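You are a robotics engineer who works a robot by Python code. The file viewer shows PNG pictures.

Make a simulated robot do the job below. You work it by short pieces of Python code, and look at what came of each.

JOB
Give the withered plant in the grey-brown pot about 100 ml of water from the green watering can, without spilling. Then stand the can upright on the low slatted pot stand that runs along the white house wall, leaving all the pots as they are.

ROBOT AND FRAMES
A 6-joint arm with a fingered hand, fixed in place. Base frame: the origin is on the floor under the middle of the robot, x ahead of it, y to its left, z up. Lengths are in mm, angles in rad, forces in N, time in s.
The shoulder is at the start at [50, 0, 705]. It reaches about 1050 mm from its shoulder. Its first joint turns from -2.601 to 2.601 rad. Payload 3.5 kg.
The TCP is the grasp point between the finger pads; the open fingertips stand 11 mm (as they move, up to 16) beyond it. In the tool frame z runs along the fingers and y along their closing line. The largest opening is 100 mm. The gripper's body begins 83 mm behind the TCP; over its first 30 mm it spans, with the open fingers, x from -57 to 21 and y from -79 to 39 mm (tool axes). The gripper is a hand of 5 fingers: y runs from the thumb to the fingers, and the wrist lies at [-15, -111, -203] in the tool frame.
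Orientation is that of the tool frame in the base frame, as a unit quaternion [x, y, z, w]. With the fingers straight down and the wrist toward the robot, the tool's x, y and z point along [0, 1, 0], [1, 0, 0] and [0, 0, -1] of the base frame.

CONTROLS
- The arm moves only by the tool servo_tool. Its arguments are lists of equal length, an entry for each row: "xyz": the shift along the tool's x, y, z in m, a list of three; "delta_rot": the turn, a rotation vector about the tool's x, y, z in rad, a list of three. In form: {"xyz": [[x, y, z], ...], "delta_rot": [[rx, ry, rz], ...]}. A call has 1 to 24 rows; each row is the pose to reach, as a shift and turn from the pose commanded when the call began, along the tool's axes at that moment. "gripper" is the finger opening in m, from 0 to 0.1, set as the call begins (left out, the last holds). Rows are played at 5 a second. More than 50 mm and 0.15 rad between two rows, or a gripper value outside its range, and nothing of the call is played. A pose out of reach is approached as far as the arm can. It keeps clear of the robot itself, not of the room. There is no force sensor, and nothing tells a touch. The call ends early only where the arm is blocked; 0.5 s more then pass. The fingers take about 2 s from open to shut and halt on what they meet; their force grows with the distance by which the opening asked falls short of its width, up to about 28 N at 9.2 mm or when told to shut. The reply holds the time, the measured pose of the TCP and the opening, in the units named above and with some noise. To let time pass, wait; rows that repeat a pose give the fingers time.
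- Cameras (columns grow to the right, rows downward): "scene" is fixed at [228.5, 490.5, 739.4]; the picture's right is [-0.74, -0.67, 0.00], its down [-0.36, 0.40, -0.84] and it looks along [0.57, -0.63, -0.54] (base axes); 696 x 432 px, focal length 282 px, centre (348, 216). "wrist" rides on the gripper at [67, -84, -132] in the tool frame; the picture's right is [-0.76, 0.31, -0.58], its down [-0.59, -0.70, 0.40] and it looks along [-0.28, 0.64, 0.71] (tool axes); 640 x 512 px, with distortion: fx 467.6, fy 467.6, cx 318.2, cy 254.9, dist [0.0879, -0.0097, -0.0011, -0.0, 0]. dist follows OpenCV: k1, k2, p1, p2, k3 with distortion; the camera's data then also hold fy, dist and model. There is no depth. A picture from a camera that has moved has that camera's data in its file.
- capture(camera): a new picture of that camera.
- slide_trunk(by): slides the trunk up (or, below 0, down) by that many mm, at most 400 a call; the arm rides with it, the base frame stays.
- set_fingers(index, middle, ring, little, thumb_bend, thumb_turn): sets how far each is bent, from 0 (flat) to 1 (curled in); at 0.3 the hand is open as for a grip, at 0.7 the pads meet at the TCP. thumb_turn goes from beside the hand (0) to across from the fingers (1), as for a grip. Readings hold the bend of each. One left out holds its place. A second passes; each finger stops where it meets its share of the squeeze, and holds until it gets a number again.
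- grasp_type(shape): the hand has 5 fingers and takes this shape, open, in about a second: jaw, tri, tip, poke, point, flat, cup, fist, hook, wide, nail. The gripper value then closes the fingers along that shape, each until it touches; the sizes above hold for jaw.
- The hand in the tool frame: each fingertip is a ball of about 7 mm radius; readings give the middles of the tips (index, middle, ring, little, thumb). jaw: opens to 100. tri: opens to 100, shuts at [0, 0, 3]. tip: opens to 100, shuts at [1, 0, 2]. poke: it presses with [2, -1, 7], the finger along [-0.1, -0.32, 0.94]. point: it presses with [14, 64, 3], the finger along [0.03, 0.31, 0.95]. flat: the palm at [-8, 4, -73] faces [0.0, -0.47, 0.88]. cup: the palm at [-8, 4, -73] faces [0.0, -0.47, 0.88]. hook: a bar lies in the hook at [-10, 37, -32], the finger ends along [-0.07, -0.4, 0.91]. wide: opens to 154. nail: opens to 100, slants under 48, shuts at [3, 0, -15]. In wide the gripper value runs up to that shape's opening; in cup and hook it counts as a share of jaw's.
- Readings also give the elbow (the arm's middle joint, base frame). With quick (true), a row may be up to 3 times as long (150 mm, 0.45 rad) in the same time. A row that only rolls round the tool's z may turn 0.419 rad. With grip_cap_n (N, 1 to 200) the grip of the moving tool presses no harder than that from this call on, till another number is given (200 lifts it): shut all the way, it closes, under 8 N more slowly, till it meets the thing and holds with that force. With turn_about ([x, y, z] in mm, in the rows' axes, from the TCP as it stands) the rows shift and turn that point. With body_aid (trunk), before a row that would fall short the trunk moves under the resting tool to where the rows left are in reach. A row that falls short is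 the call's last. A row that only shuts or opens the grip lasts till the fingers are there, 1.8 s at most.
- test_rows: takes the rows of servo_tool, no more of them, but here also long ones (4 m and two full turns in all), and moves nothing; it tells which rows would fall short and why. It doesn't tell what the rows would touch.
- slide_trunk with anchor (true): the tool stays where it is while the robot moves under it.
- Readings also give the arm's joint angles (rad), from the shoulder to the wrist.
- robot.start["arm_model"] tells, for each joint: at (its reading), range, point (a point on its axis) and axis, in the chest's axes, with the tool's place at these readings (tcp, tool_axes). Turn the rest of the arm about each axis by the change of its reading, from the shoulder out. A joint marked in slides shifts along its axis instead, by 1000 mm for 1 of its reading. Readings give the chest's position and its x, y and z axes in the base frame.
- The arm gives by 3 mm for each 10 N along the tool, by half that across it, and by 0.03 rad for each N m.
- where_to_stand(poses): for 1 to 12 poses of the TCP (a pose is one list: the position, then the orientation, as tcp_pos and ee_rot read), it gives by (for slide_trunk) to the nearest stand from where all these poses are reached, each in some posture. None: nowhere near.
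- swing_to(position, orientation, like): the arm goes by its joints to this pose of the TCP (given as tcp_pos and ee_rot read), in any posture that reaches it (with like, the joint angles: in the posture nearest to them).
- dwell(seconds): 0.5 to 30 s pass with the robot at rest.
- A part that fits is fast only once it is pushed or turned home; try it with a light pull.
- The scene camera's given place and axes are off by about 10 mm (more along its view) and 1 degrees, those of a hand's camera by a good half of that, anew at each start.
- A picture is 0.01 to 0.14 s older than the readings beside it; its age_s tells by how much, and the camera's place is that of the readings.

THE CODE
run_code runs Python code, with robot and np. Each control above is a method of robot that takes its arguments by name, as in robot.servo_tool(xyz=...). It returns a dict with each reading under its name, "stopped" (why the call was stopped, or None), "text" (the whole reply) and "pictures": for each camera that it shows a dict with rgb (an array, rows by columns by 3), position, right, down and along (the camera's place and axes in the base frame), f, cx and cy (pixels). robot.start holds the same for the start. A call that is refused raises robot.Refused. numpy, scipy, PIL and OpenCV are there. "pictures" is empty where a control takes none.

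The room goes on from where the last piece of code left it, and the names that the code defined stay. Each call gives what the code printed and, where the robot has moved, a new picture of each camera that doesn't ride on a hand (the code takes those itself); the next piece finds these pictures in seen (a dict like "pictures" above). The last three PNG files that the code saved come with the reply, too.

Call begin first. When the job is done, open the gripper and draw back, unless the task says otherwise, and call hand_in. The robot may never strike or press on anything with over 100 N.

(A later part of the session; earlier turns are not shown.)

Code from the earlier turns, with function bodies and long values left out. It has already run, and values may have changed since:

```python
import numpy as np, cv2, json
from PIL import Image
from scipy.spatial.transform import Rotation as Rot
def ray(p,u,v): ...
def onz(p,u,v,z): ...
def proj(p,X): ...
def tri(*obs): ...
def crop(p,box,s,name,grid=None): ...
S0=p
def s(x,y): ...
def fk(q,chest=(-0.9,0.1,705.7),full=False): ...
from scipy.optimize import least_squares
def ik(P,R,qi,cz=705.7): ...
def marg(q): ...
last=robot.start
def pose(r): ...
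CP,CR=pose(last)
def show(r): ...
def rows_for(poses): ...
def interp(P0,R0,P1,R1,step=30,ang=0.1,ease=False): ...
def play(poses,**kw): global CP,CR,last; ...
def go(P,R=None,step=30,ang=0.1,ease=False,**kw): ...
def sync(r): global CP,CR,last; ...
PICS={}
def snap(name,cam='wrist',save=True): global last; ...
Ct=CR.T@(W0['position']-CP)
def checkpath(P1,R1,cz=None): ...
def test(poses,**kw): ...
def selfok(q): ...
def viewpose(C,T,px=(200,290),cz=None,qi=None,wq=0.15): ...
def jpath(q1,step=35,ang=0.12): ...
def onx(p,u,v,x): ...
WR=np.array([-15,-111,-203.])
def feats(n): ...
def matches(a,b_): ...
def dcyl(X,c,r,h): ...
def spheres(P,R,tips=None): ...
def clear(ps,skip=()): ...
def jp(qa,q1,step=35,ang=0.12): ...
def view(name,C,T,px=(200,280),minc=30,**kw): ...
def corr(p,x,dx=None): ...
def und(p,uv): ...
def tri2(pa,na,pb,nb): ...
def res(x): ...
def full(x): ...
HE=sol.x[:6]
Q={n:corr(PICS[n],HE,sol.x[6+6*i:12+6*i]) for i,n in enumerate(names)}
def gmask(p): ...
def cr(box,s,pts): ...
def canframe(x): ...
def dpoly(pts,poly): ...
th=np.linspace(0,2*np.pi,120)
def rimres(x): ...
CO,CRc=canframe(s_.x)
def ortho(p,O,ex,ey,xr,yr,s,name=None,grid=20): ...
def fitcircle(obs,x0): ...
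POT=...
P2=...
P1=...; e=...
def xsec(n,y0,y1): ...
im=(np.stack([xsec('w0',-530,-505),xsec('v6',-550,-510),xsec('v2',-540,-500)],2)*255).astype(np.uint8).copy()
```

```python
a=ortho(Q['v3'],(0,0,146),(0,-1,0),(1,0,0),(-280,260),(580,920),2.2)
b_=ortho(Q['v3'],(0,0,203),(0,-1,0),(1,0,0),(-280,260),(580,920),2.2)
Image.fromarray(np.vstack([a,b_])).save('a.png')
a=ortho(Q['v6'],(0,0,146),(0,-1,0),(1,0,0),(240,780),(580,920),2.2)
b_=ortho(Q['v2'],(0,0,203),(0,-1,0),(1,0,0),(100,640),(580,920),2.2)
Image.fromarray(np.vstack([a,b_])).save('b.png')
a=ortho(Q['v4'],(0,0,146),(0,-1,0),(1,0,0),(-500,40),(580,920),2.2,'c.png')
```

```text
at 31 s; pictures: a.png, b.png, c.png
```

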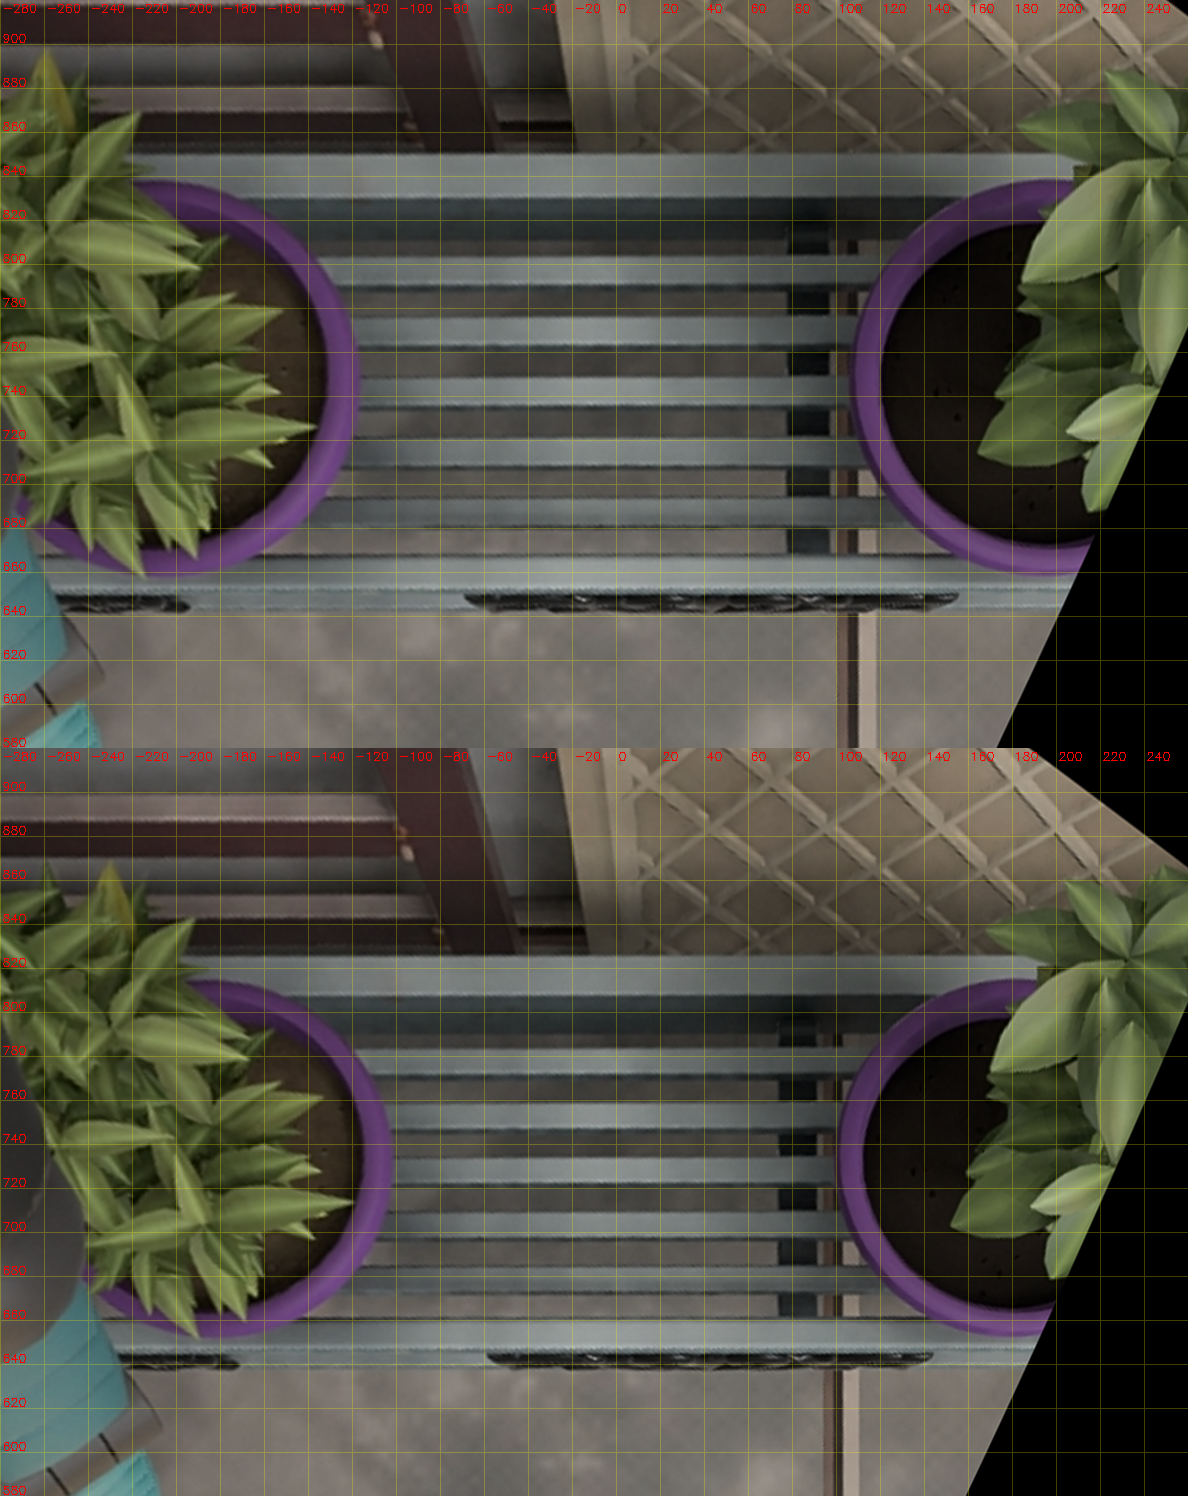

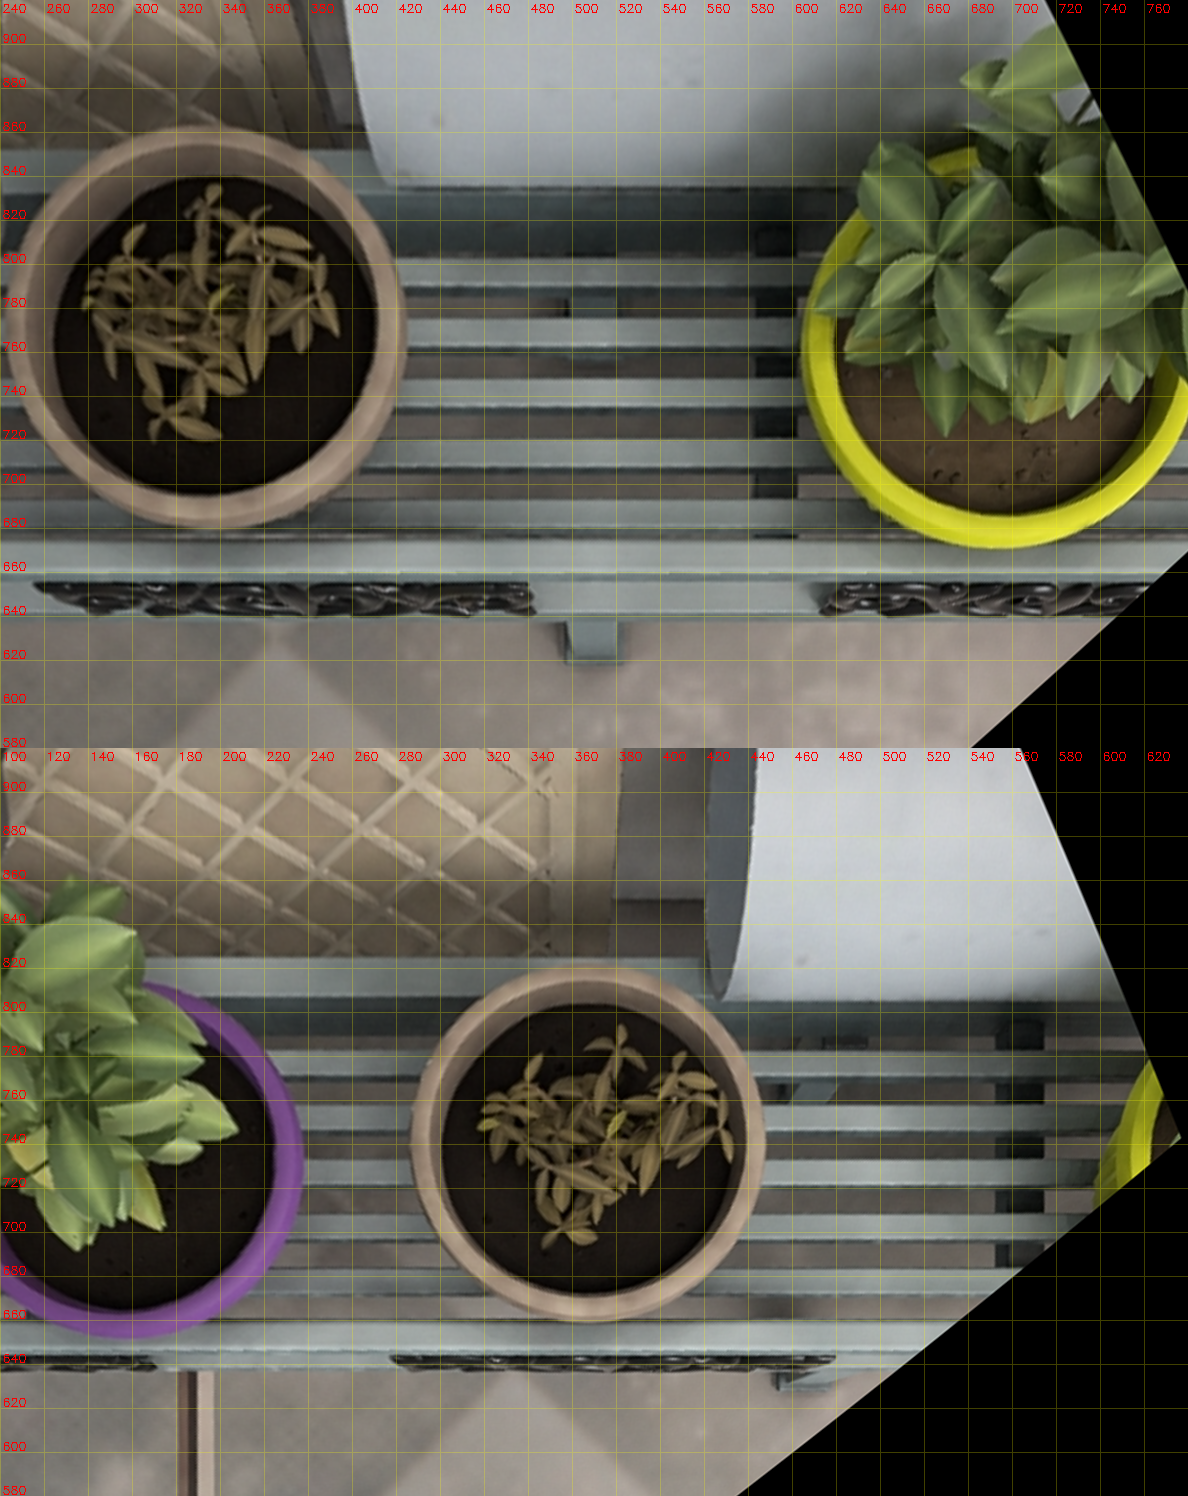

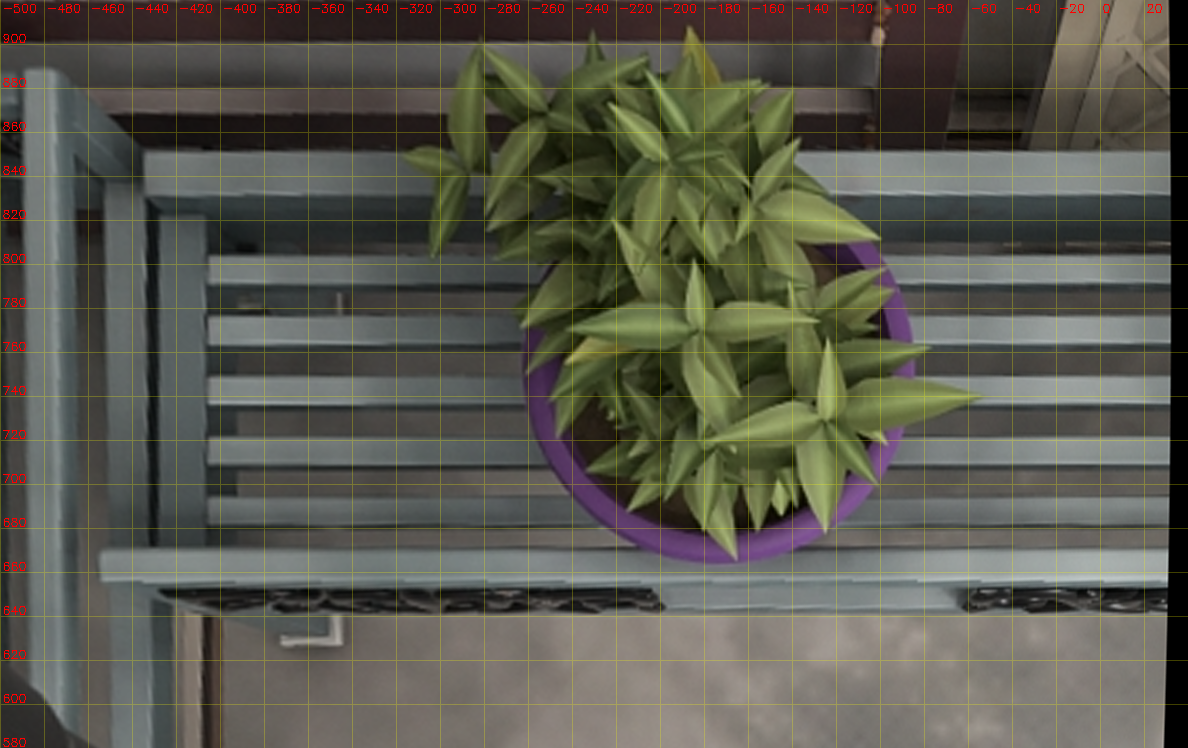

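```python
view('l1',(440,-190,385),(409,-385,130),px=(200,330),wq=0.5)
view('l2',(440,-215,405),(409,-385,130),px=(200,330),wq=0.5)
for n,f_ in (('l1','a.png'),('l2','b.png')):
    if n in PICS:
        Q[n]=corr(PICS[n],HE);p_=dict(Q[n]);p_['rgb']=(255*(p_['rgb']/255.)**0.55).astype(np.uint8)
        crop(p_,(100,220,320,440),4.5,f_,20)
```

```text
l1 [ 441. -260.  230.] [ 0.222  0.979  0.     0.09  -0.683 -1.328 -2.103] {'pl2': (69, 'wrist'), 'pl1': (89, 'wrist'), 'pl3': (432, 'hand180'), 'pot': (170, 'hand180'), 'stand': (85, 'wrist'), 'base': (66, 'tip0'), 'floor': (149, 'tip3'), 'wall': (283, 'wrist'), 'can': (64, 'hand180')}
l2 [ 442. -270.  244.] [ 0.276  1.032  0.     0.081 -0.592 -1.328 -2.202] {'pl2': (61, 'wrist'), 'pl1': (199, 'wrist'), 'pl3': (420, 'hand180'), 'pot': (160, 'hand130'), 'stand': (127, 'hand180'), 'base': (98, 'tip0'), 'floor': (170, 'tip2'), 'wall': (312, 'wrist'), 'can': (59, 'hand180')}
at 34 s; pictures: scene, l2.png, a.png, b.png
```

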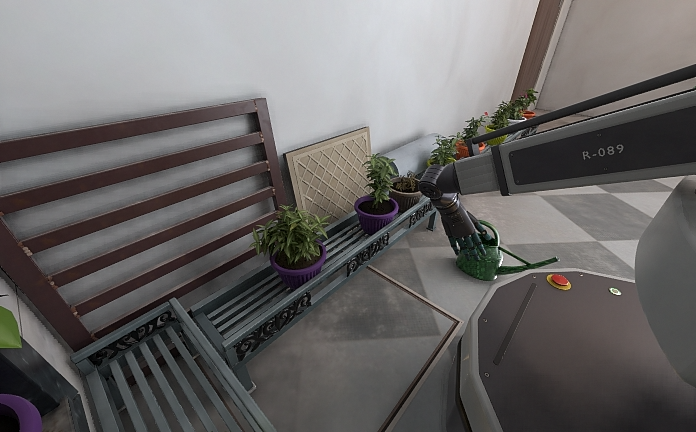

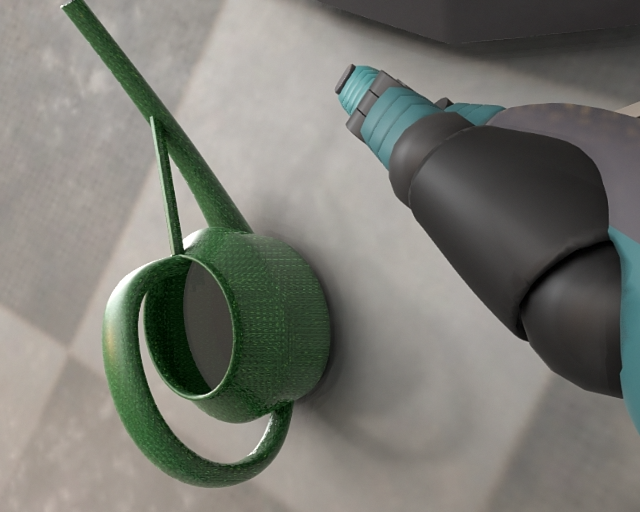

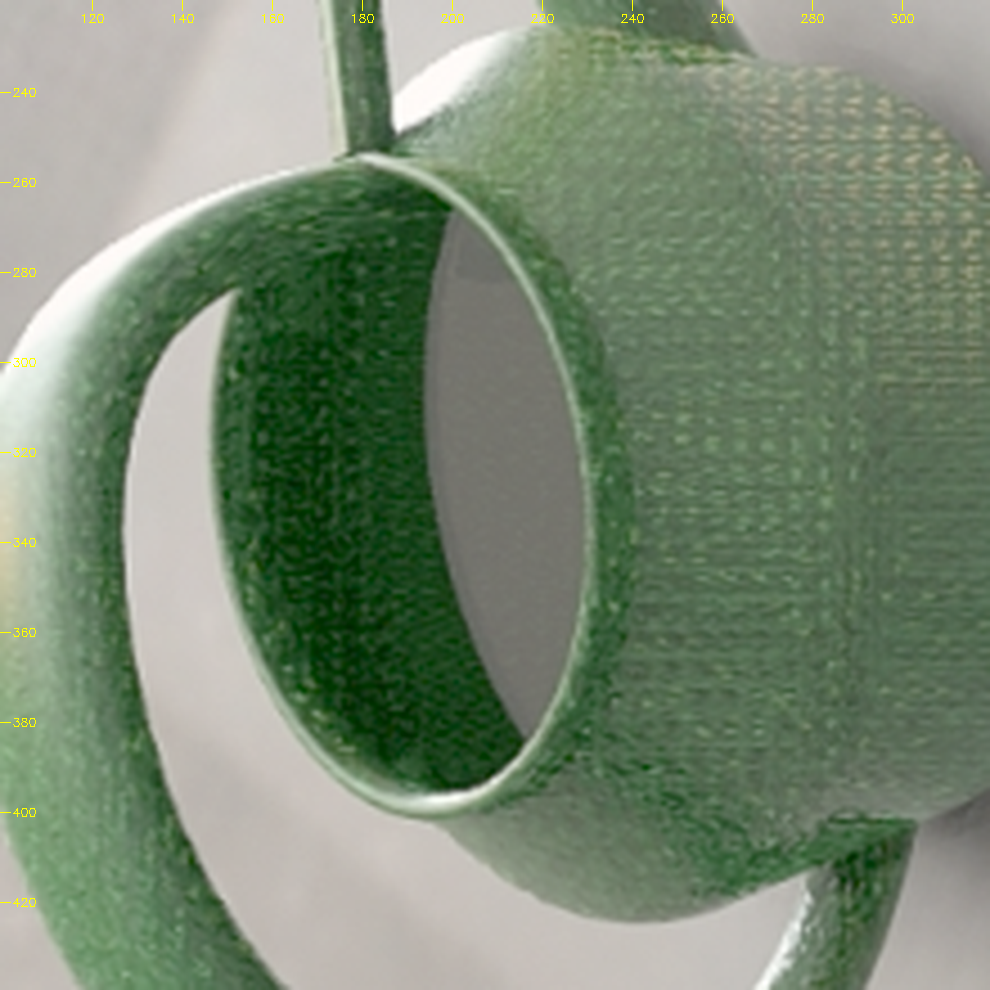

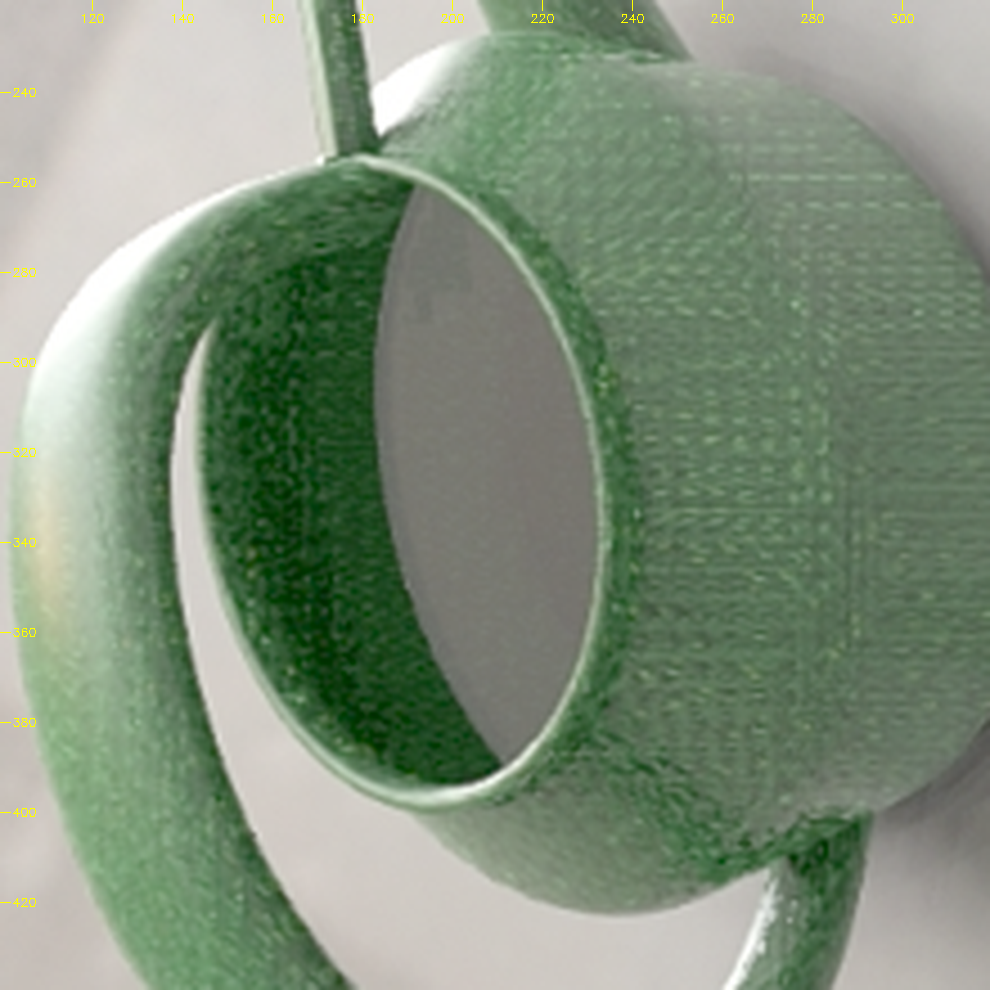

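```python
SIL={'l1':cr((100,220),4.5,[(400,105),(450,60),(520,28),(750,55),(850,75),(930,120),(985,180),(450,825),(520,885),(600,918),(660,922),(740,905),(800,875),(920,818),(985,780)]),
'c4':cr((50,90),3,[(420,610),(470,583),(520,574),(560,582),(690,622),(750,642),(795,695),(820,780),(826,870),(812,970),(770,1060),(720,1102),(680,1108),(590,1105),(500,1103),(440,1092),(390,1058),(335,995)]),
'v1':cr((0,170),4,[(583,430),(600,360),(650,280),(740,185),(820,148),(910,131),(990,143),(1078,260),(1068,340),(1010,420),(920,492),(820,540),(730,558),(660,548)]),
'c2':cr((0,170),4,[(720,440),(790,408),(870,395),(970,415),(1070,470),(1160,555),(1220,635),(1255,700),(660,530),(655,590),(680,680),(740,770),(830,840),(940,880),(1070,905),(1150,897)])}
ZK=np.array([1,40,80,92,104,116,126.])
def rings(x):
    return np.vstack([np.c_[x[8]+a*np.cos(th),x[9]+x[7]*a*np.sin(th),np.full(len(th),z)] for a,z in zip(x[:7],ZK)])
from scipy.spatial import ConvexHull
x0=np.array([76,74,72,70,63,54,46,.67,0,0])
def f(x):
    Wd=CO+rings(x)@CRc.T;r=[]
    for k,v in SIL.items():
        uv=proj(Q[k],Wd);h=ConvexHull(uv);r.append((np.array(v)@h.equations[:,:2].T+h.equations[:,2]).max(1))
    return np.r_[np.concatenate(r),(x-x0)[:7]*0.1,(x[0]+x[2]-2*x[1])*.5]
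s_=least_squares(f,x0);BODY=s_.x;print(BODY,np.abs(s_.fun).max(),s_.fun.std())
def body_a(z): return np.interp(z,np.r_[ZK,136],np.r_[BODY[:7],45])
WE={'l1':cr((100,220),4.5,[(450,220),(432,290),(424,400),(432,510),(455,610),(490,685),(520,730)]),'l2':cr((100,220),4.5,[(410,195),(385,265),(374,370),(380,490),(405,600),(450,695),(500,760)])}
from scipy.optimize import brentq
def wallhit(p,u,v,O,Rc,t=1.5):
    o,d=ray(p,u,v);o=(o-O)@Rc;d=d@Rc
    ss=np.linspace(0,600,2401);X=o+ss[:,None]*d
    a=body_a(X[:,2]);g=((X[:,0]-BODY[8])/(a-t))**2+((X[:,1]-BODY[9])/(a*BODY[7]-t))**2-1
    ins=np.where((g<0)&(X[:,2]<136)&(X[:,2]>-50))[0]
    if len(ins)==0: return np.full(3,np.nan)
    i=ins[-1];w=g[i]/(g[i]-g[i+1]);return X[i]+w*(X[i+1]-X[i])
for k,v in WE.items(): print(k,np.array([wallhit(Q[k],*uv,CO,CRc) for uv in v]).round(1).tolist())
```

```text
[73.648 73.07  72.355 71.396 64.874 56.888 43.522  0.674 -0.738  0.011] 3.8427763228723677 1.3603982745627177
l1 [[48.6, 34.2, 66.8], [37.2, 40.1, 68.0], [18.5, 45.7, 69.0], [-0.8, 47.4, 70.5], [-18.7, 45.9, 71.5], [-32.5, 42.4, 70.7], [-41.1, 39.0, 69.5]]
l2 [[54.4, 30.0, 68.5], [43.5, 37.1, 70.0], [26.1, 43.9, 70.3], [5.4, 47.2, 71.6], [-14.2, 46.5, 72.6], [-31.9, 42.6, 71.8], [-44.7, 37.3, 69.9]]
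at 34 s; pictures: none, as the robot has not moved
```

```python
go(CP+np.array([20,-20,110]));show(last)
# search a pose showing the finger profile to the scene camera
qc=np.array(last['joint angles']);cands=[]
Cs=S0['position'];Pt=Cs+370*(S0['along']+0.1*S0['right']-0.15*S0['down']);d=(Pt-Cs)/np.linalg.norm(Pt-Cs);print(Pt)
for sg in (1,-1):
    R0=Rot.align_vectors([d],[[sg,0,0]])[0].as_matrix()
    for a in range(0,360,15):
        R=Rot.from_rotvec(d*np.radians(a)).as_matrix()@R0;P=Pt-R@np.array([-10,30,-35])
        q,c=ik(P,R,qc)
        if c<1e-8 and marg(q).min()>0.01 and selfok(q): print(sg,a,q,(P+R@WR).round(),(P+R@Ct).round());cands.append(q)
```

```text
{'time_s': 35.6, 'tcp_pos': [462.5, -287.9, 356.4], 'ee_rot': [-0.342, 0.807, -0.46, -0.144], 'opening': 0.0, 'bend': [0.0, 0.0, 0.0, 0.0, 0.7, 0.0], 'joint angles': [0.3, 1.234, 0.0, 0.056, -0.581, -1.485, -2.339], 'chest position': [-0.7, -0.5, 704.1], 'stopped': None}
[430.851 212.177 587.976]
at 36 s; pictures: scene
```

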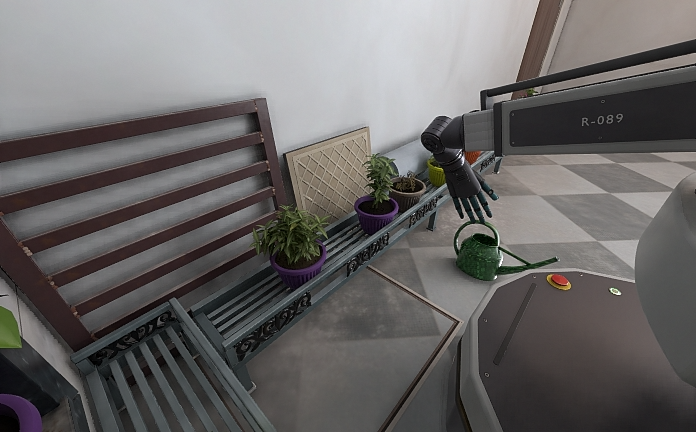

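```python
for Pt in [(540,270,600),(560,330,600),(520,330,620)]:
  Pt=np.array(Pt,float);d=(Pt-Cs)/np.linalg.norm(Pt-Cs);print(Pt,np.linalg.norm(Pt-Cs),proj(S0,Pt))
  for sg in (1,-1):
    R0=Rot.align_vectors([d],[[sg,0,0]])[0].as_matrix()
    for a in range(0,360,20):
        R=Rot.from_rotvec(d*np.radians(a)).as_matrix()@R0;P=Pt-R@np.array([-10,30,-35])
        q,c=ik(P,R,qc)
        if c<1e-8 and marg(q).min()>0.01 and selfok(q): print(len(cands),sg,a,q,(P+R@WR).round(),(P+R@Ct).round());cands.append(q)
```

```text
[540. 270. 600.] 406.3063622440584 [[288.127 156.654]]
0 1 20 [-0.553  0.992  0.     0.046  0.134  1.635 -2.623] [425. 232. 417.] [515. 181. 459.]
1 -1 80 [-0.389  1.734  0.     0.132  0.269 -1.984 -0.504] [609. 230. 804.] [511. 267. 766.]
2 -1 100 [-0.32   1.735  0.     0.067  0.439 -1.704 -0.522] [563. 170. 794.] [478. 229. 751.]
3 -1 260 [-0.618  1.034  0.     0.132 -2.826 -1.891 -2.657] [478. 305. 392.] [450. 357. 487.]
[560. 330. 600.] 393.8081512614994 [[241.029 165.279]]
4 1 0 [-0.508  1.061  0.     0.03  -0.175  1.301 -2.413] [439. 217. 456.] [544. 203. 491.]
5 1 20 [-0.607  1.037  0.     0.089  0.104  1.597 -2.529] [452. 280. 416.] [549. 242. 457.]
6 -1 100 [-0.34   1.675  0.     0.066  0.652 -1.458 -0.671] [562. 182. 762.] [481. 248. 724.]
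7 -1 120 [-0.295  1.58   0.     0.013  0.928 -1.166 -0.84 ] [522. 144. 709.] [454. 229. 683.]
[520. 330. 620.] 353.53763590316663 [[255.525 158.012]]
8 -1 80 [-0.468  1.769  0.     0.117  0.351 -1.872 -0.496] [573. 265. 823.] [477. 303. 780.]
9 -1 100 [-0.403  1.751  0.     0.051  0.527 -1.578 -0.537] [531. 206. 800.] [448. 266. 758.]
10 -1 260 [-0.743  1.104  0.     0.166 -2.753 -1.987 -2.664] [475. 390. 414.] [436. 428. 512.]
at 36 s; pictures: none, as the robot has not moved
```

```python
qc,_=ik(CP,CR,np.array(last['joint angles']),704.1)
qm=qc.copy();qm[1]=1.65;qm[5]=-1.3
ps=jp(qc,qm)+jp(qm,cands[6]);c=clear(ps);print(len(ps),c)
if min(v[0] for v in c.values())>30 and play(ps):
    ims=[];wi=[]
    r=robot.grasp_type(shape='hook');print(r['opening'],r['bend'],r['fingertips'])
    for g in (0.1,0.07,0.05,0.03,0.015,0.0):
        play([(CP,CR)]*2,gripper=g);print(g,last['opening'],last['bend'],last['fingertips'])
        p_=snap('hk%g'%g,'scene',False);ims.append(cv2.resize(p_['rgb'][90:240,170:340],None,fx=3,fy=3,interpolation=cv2.INTER_CUBIC))
        wi.append(cv2.resize(snap('hw%g'%g,'wrist',False)['rgb'],None,fx=.75,fy=.75))
    Image.fromarray(np.vstack([np.hstack(ims[:3]),np.hstack(ims[3:])])).save('a.png')
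    Image.fromarray(np.vstack([np.hstack(wi[:3]),np.hstack(wi[3:])])).save('b.png')
```

```text
30 {'pl2': (8, 'tip1'), 'pl1': (61, 'tip1'), 'pl3': (348, 'hand180'), 'pot': (131, 'tip3'), 'stand': (159, 'tip3'), 'base': (179, 'tip1'), 'floor': (298, 'tip2'), 'wall': (173, 'tip3'), 'can': (100, 'tip1')}
at 36 s; pictures: none, as the robot has not moved
```

```python
qm=qc.copy();qm[1]=1.8;qm[3]=0.03;qm[5]=-1.6
qm2=cands[6].copy();qm2[1]=1.8
ps=jp(qc,qm)+jp(qm,qm2)+jp(qm2,cands[6]);c=clear(ps);print(len(ps),c)
if min(v[0] for v in c.values())>30 and play(ps):
    ims=[];wi=[]
    r=robot.grasp_type(shape='hook');print(r['opening'],r['bend'],r['fingertips'])
    for g in (0.1,0.07,0.05,0.03,0.015,0.0):
        play([(CP,CR)]*2,gripper=g);print(g,last['opening'],last['bend'],last['fingertips'])
        p_=snap('hk%g'%g,'scene',False);ims.append(cv2.resize(p_['rgb'][90:240,170:340],None,fx=3,fy=3,interpolation=cv2.INTER_CUBIC))
        wi.append(cv2.resize(snap('hw%g'%g,'wrist',False)['rgb'],None,fx=.75,fy=.75))
    Image.fromarray(np.vstack([np.hstack(ims[:3]),np.hstack(ims[3:])])).save('a.png')
    Image.fromarray(np.vstack([np.hstack(wi[:3]),np.hstack(wi[3:])])).save('b.png')
```

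```text
33 {'pl2': (69, 'hand70'), 'pl1': (133, 'tip1'), 'pl3': (371, 'hand180'), 'pot': (143, 'hand180'), 'stand': (172, 'tip3'), 'base': (178, 'tip1'), 'floor': (306, 'tip2'), 'wall': (196, 'tip3'), 'can': (108, 'tip1')}
40.2 [0.45, 0.37, 0.43, 0.53, 0.7, 0.1] [[9.3, 44.7, -8.0], [-11.4, 50.6, -1.4], [-28.6, 42.8, -8.4], [-49.1, 34.9, -22.2], [49.5, 49.0, -40.7]]
0.1 40.2 [0.48, 0.41, 0.46, 0.58, 0.71, 0.14] [[8.0, 40.7, -9.5], [-11.0, 44.3, -3.3], [-29.4, 38.2, -7.8], [-47.7, 29.2, -23.4], [48.4, 48.1, -38.7]]
0.07 27.1 [0.7, 0.62, 0.66, 0.73, 0.74, 0.13] [[6.9, 21.7, -14.4], [-11.4, 24.2, -7.8], [-27.0, 20.1, -13.0], [-44.4, 13.4, -26.1], [45.9, 49.3, -40.4]]
0.05 20.2 [0.77, 0.73, 0.75, 0.78, 0.72, 0.13] [[7.0, 11.9, -18.8], [-10.1, 12.8, -13.6], [-27.7, 9.0, -19.4], [-43.3, 5.1, -30.5], [48.0, 47.3, -39.5]]
0.03 12.6 [0.83, 0.8, 0.8, 0.82, 0.75, 0.13] [[6.9, 3.5, -24.6], [-9.9, 4.0, -21.2], [-26.1, 1.5, -25.4], [-43.2, 0.3, -34.2], [42.6, 50.7, -40.3]]
0.015 8.1 [0.88, 0.85, 0.85, 0.87, 0.76, 0.13] [[6.1, -1.5, -31.7], [-10.3, -1.4, -27.7], [-26.2, -4.0, -32.9], [-42.6, -4.7, -40.6], [40.6, 51.1, -40.8]]
0.0 1.0 [0.99, 0.97, 0.94, 0.93, 0.78, 0.13] [[6.6, -11.5, -46.3], [-10.4, -11.4, -42.5], [-26.2, -10.2, -43.9], [-42.7, -9.1, -47.1], [39.2, 52.2, -41.2]]
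at 51 s; pictures: scene, a.png, b.png
```

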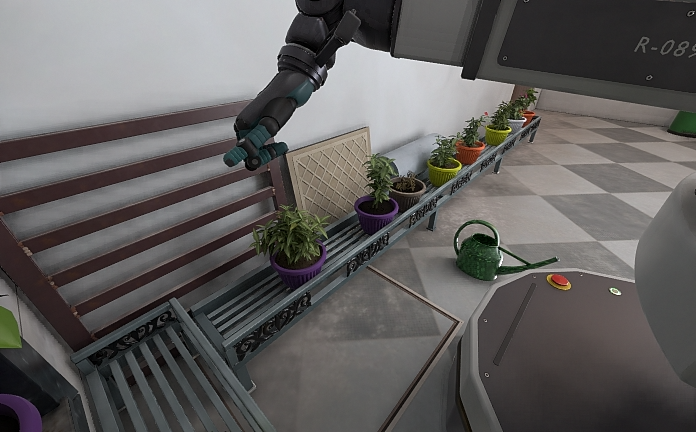

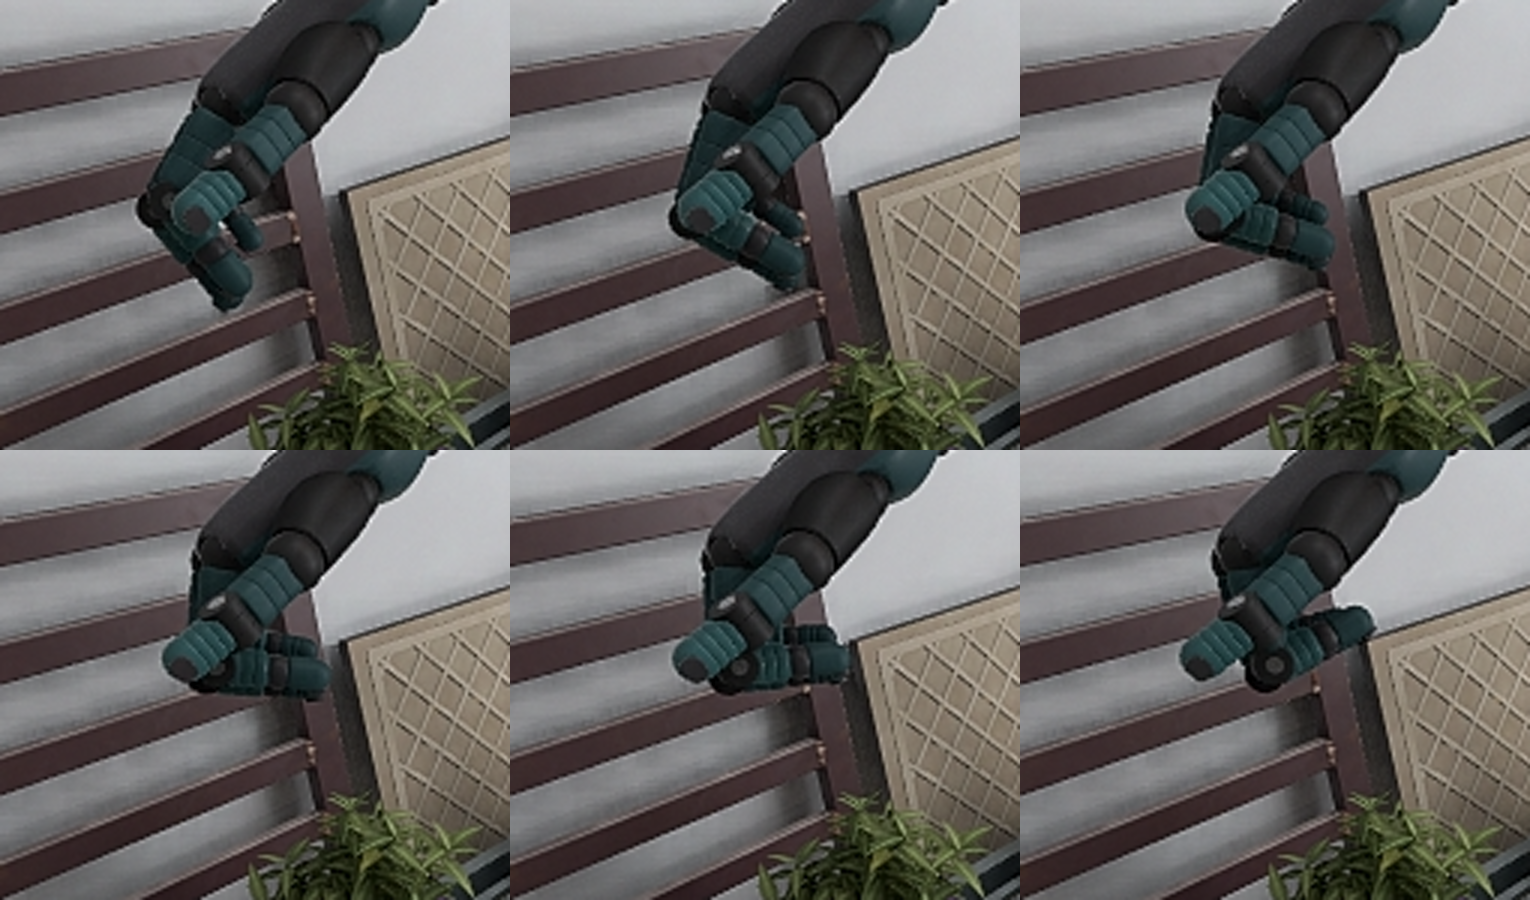

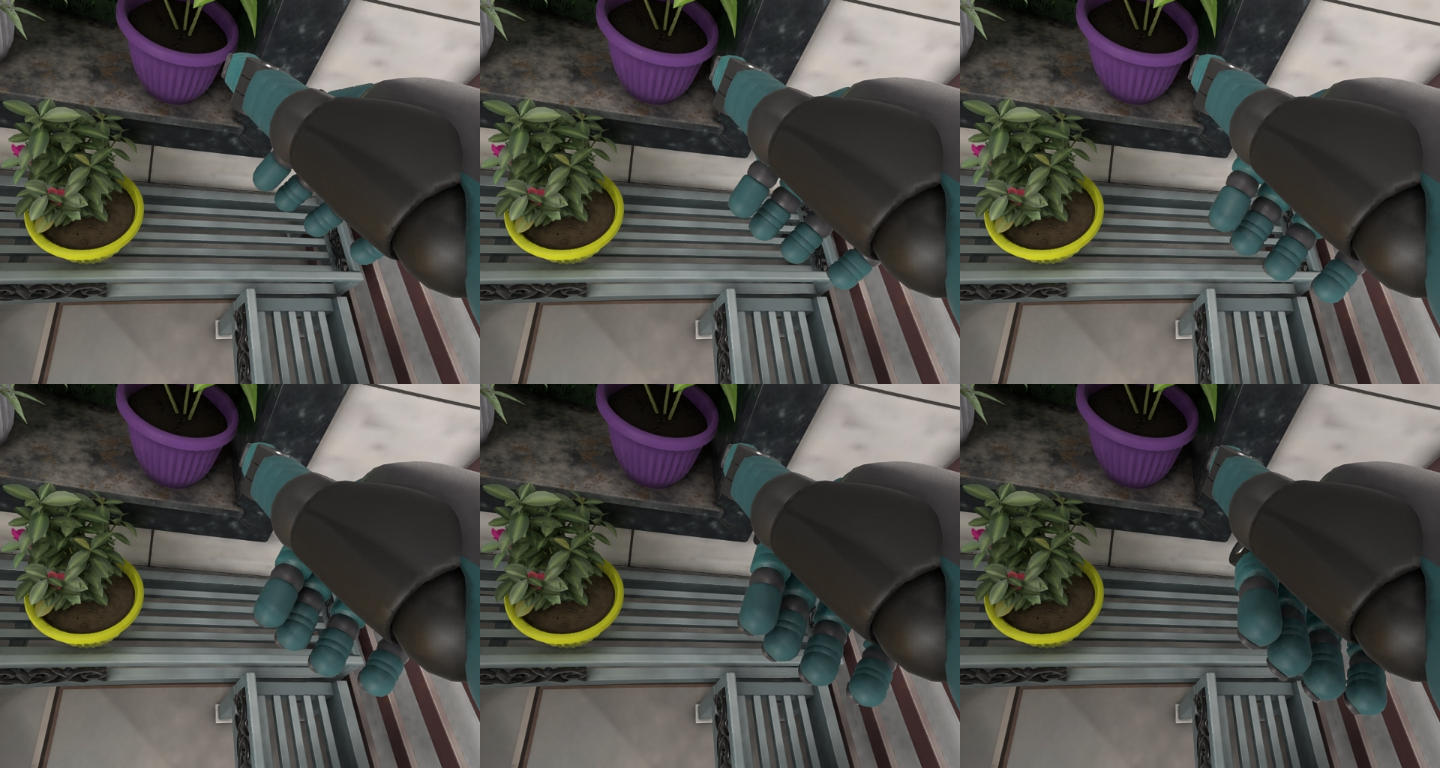

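```python
ims=[];FT={}
for bnd in (0.0,0.25,0.45,0.65,0.85,1.0):
    r=robot.set_fingers(index=bnd,middle=bnd,ring=bnd,little=bnd,thumb_bend=0.0,thumb_turn=1.0);r=robot.dwell(seconds=0.5);last=r
    FT[bnd]=np.array(r['fingertips']);print(bnd,r['bend'],r['fingertips'])
    acc=np.mean([snap('f','scene',False)['rgb'].astype(float) for _ in range(3)],0)
    p_=dict(PICS['f']);p_['rgb']=(255*(acc/255)**.6).astype(np.uint8);PICS['fs%g'%bnd]=p_
    P,R=pose(r)
    a=ortho(p_,P+R[:,0]*6,R[:,1],R[:,2],(-60,110),(-120,30),3)
    for t_ in FT[bnd][:4]: cv2.circle(a,(int((t_[1]+60)*3),int((30-t_[2])*3)),3,(255,0,0),-1)
    ims.append(a)
Image.fromarray(np.vstack([np.hstack(ims[:3]),np.hstack(ims[3:])])).save('a.png')
```

```text
0.0 [0.71, 0.5, 0.54, 0.64, 0.07, 0.25] [[7.6, 19.8, -10.7], [-10.6, 33.8, -3.8], [-28.7, 31.1, -8.8], [-47.2, 23.5, -22.9], [85.4, -61.0, -38.2]]
0.25 [0.43, 0.25, 0.35, 0.5, 0.02, 0.96] [[6.3, 44.0, 1.6], [-10.7, 64.3, 1.1], [-26.4, 51.1, -0.5], [-47.3, 37.3, -17.2], [3.3, -68.4, -1.3]]
0.45 [0.45, 0.45, 0.45, 0.55, 0.02, 0.96] [[5.5, 38.1, 3.8], [-11.4, 38.3, 4.5], [-28.2, 38.5, 0.7], [-46.5, 28.7, -13.3], [3.3, -68.4, -1.3]]
0.65 [0.65, 0.65, 0.64, 0.63, 0.02, 0.99] [[5.5, 13.6, 2.5], [-11.2, 12.8, 4.0], [-28.2, 14.0, 1.1], [-54.2, 12.9, -11.6], [3.3, -68.4, -1.3]]
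0.85 [0.8, 0.85, 0.85, 0.86, 0.03, 0.99] [[5.5, -8.4, -8.8], [-10.0, -13.5, -18.2], [-24.7, -16.1, -21.3], [-36.1, -15.7, -29.2], [3.3, -68.4, -1.3]]
1.0 [0.92, 1.0, 1.0, 1.0, 0.09, 1.0] [[3.6, -17.8, -30.4], [-10.2, -19.9, -45.3], [-24.4, -21.9, -50.6], [-39.7, -21.1, -55.0], [3.3, -68.4, -1.3]]
at 61 s; pictures: scene, a.png
```

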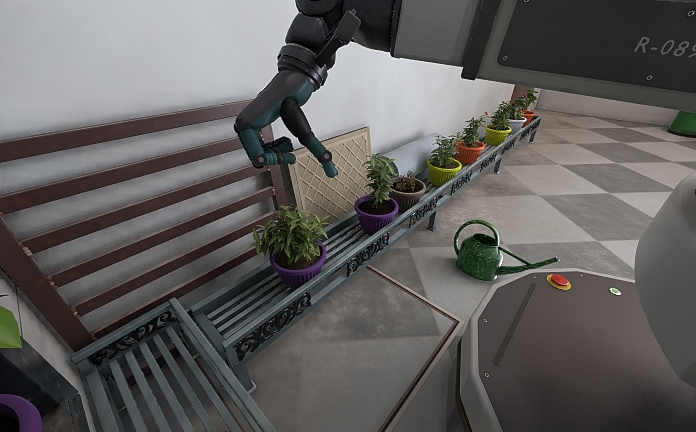

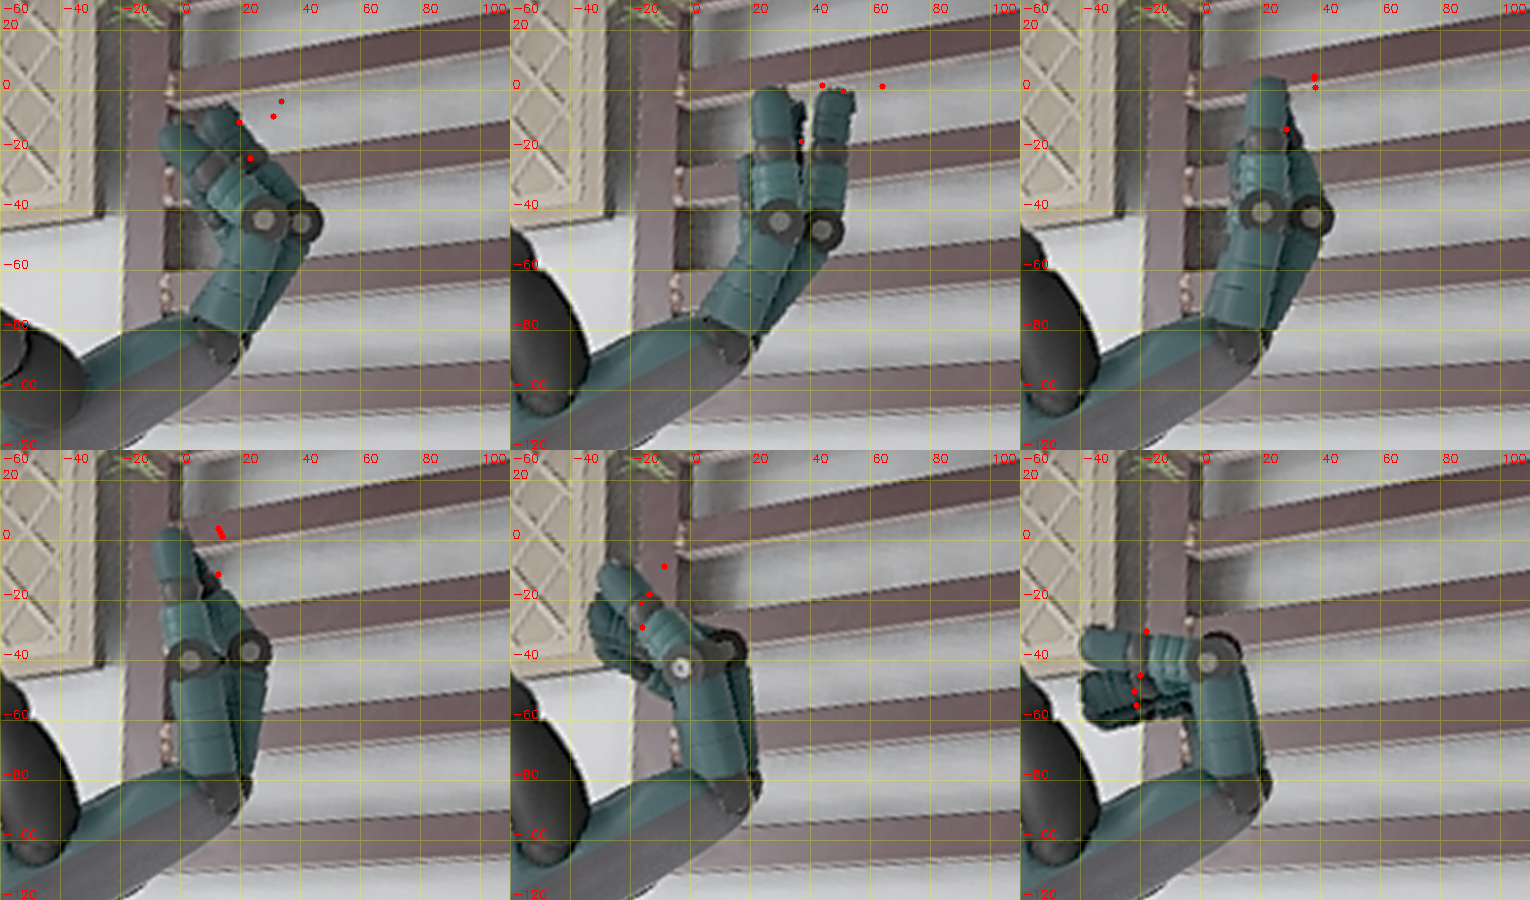

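```python
ims=[]
for g in (0.1,0.045,0.0):
    robot.grasp_type(shape='hook');play([(CP,CR)]*8,gripper=g);robot.dwell(seconds=1)
    if g==0: snap('hookshut','wrist',False)
    robot.set_fingers(thumb_bend=0.0,thumb_turn=1.0);r=robot.dwell(seconds=1.0);last=r
    print(g,r['bend'],r['fingertips']);ft=np.array(r['fingertips'])
    acc=np.mean([snap('f','scene',False)['rgb'].astype(float) for _ in range(3)],0)
    p_=dict(PICS['f']);p_['rgb']=(255*(acc/255)**.6).astype(np.uint8);PICS['hs%g'%g]=p_
    P,R=pose(r)
    a=ortho(p_,P+R@np.array([6,-14,-4]),R[:,1],R[:,2],(-40,70),(-110,20),4.5,grid=10)
    for t_ in ft[:4]: cv2.circle(a,(int((t_[1]+40)*4.5),int((20-t_[2])*4.5)),3,(255,0,0),-1)
    ims.append(a)
Image.fromarray(np.hstack(ims)).save('a.png')
```

```text
0.1 [0.49, 0.41, 0.47, 0.58, 0.02, 0.56] [[7.4, 39.9, -9.0], [-11.2, 45.3, -2.9], [-29.1, 39.3, -8.4], [-48.0, 28.9, -23.1], [64.8, -65.2, -19.1]]
0.045 [0.78, 0.75, 0.76, 0.79, 0.07, 0.55] [[7.0, 9.9, -19.4], [-10.0, 11.2, -15.7], [-27.0, 7.0, -20.4], [-43.6, 3.6, -31.9], [71.6, -62.8, -24.7]]
0.0 [1.0, 1.0, 1.0, 0.99, 0.0, 0.75] [[7.1, -18.8, -60.2], [-10.4, -20.9, -61.8], [-25.6, -19.0, -58.2], [-41.3, -15.1, -56.1], [35.0, -68.7, -5.4]]
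at 82 s; pictures: scene, a.png
```

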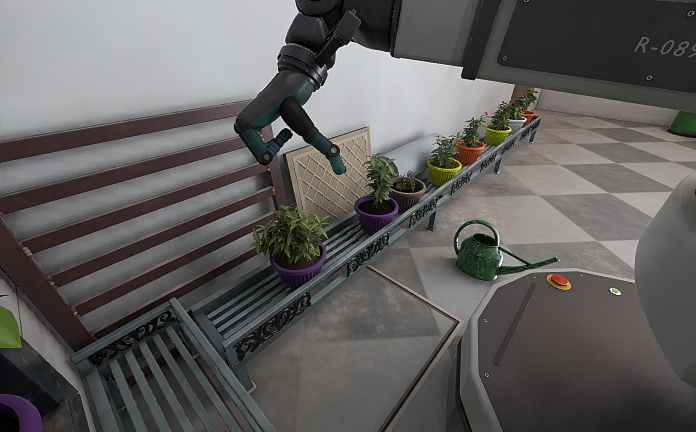

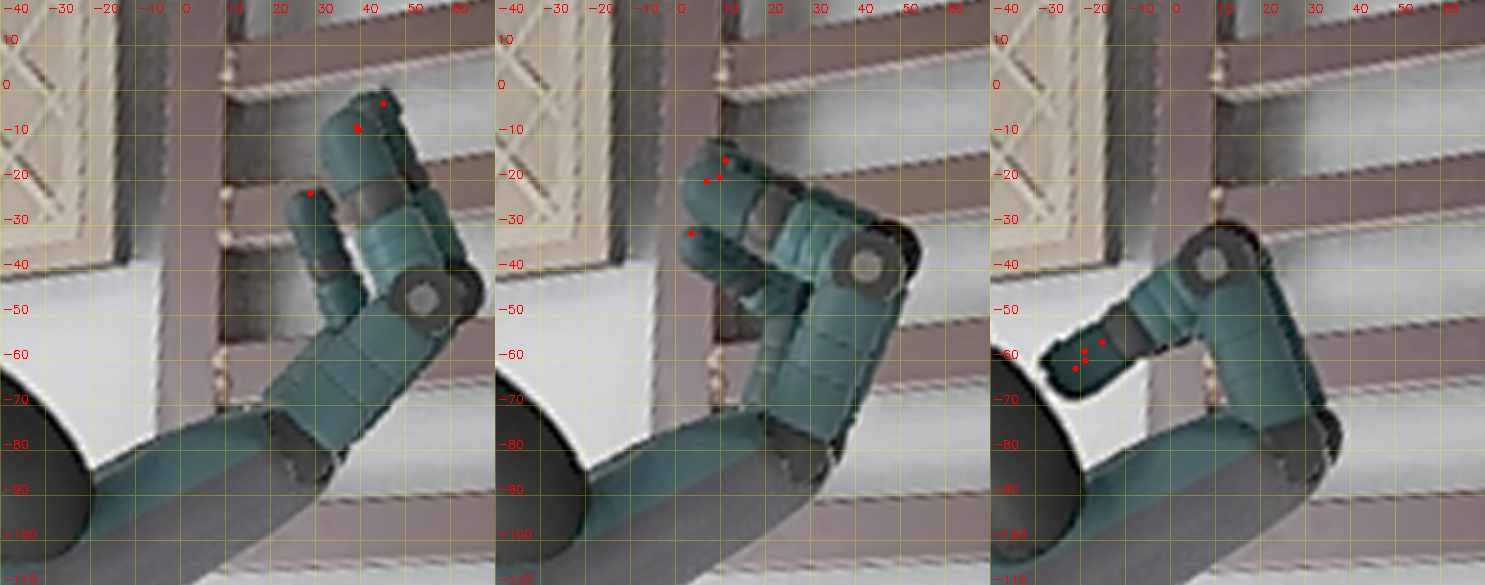

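```python
r=robot.grasp_type(shape='flat');last=r
print('tile top R',tri((Q['v2'],413,491),(Q['v6'],560,402)))
for n in ('v3','v5','v2'):
    p_=Q[n];print(n,p_['position'])
crop(Q['v3'],(0,140,520,512),2.6,'a.png',20)
crop(Q['v5'],(90,170,520,512),3,'b.png',20)
crop(Q['v4'],(0,220,420,512),3,'c.png',20)
```

```text
tile top R (array([ 947.329, -380.926,  426.207]), [0.0, 0.0])
v3 [597.597 -37.539 732.65 ]
v5 [ 508.538 -197.018  752.434]
v2 [ 594.948 -352.056  730.746]
at 82 s; pictures: scene, a.png, b.png, c.png
```

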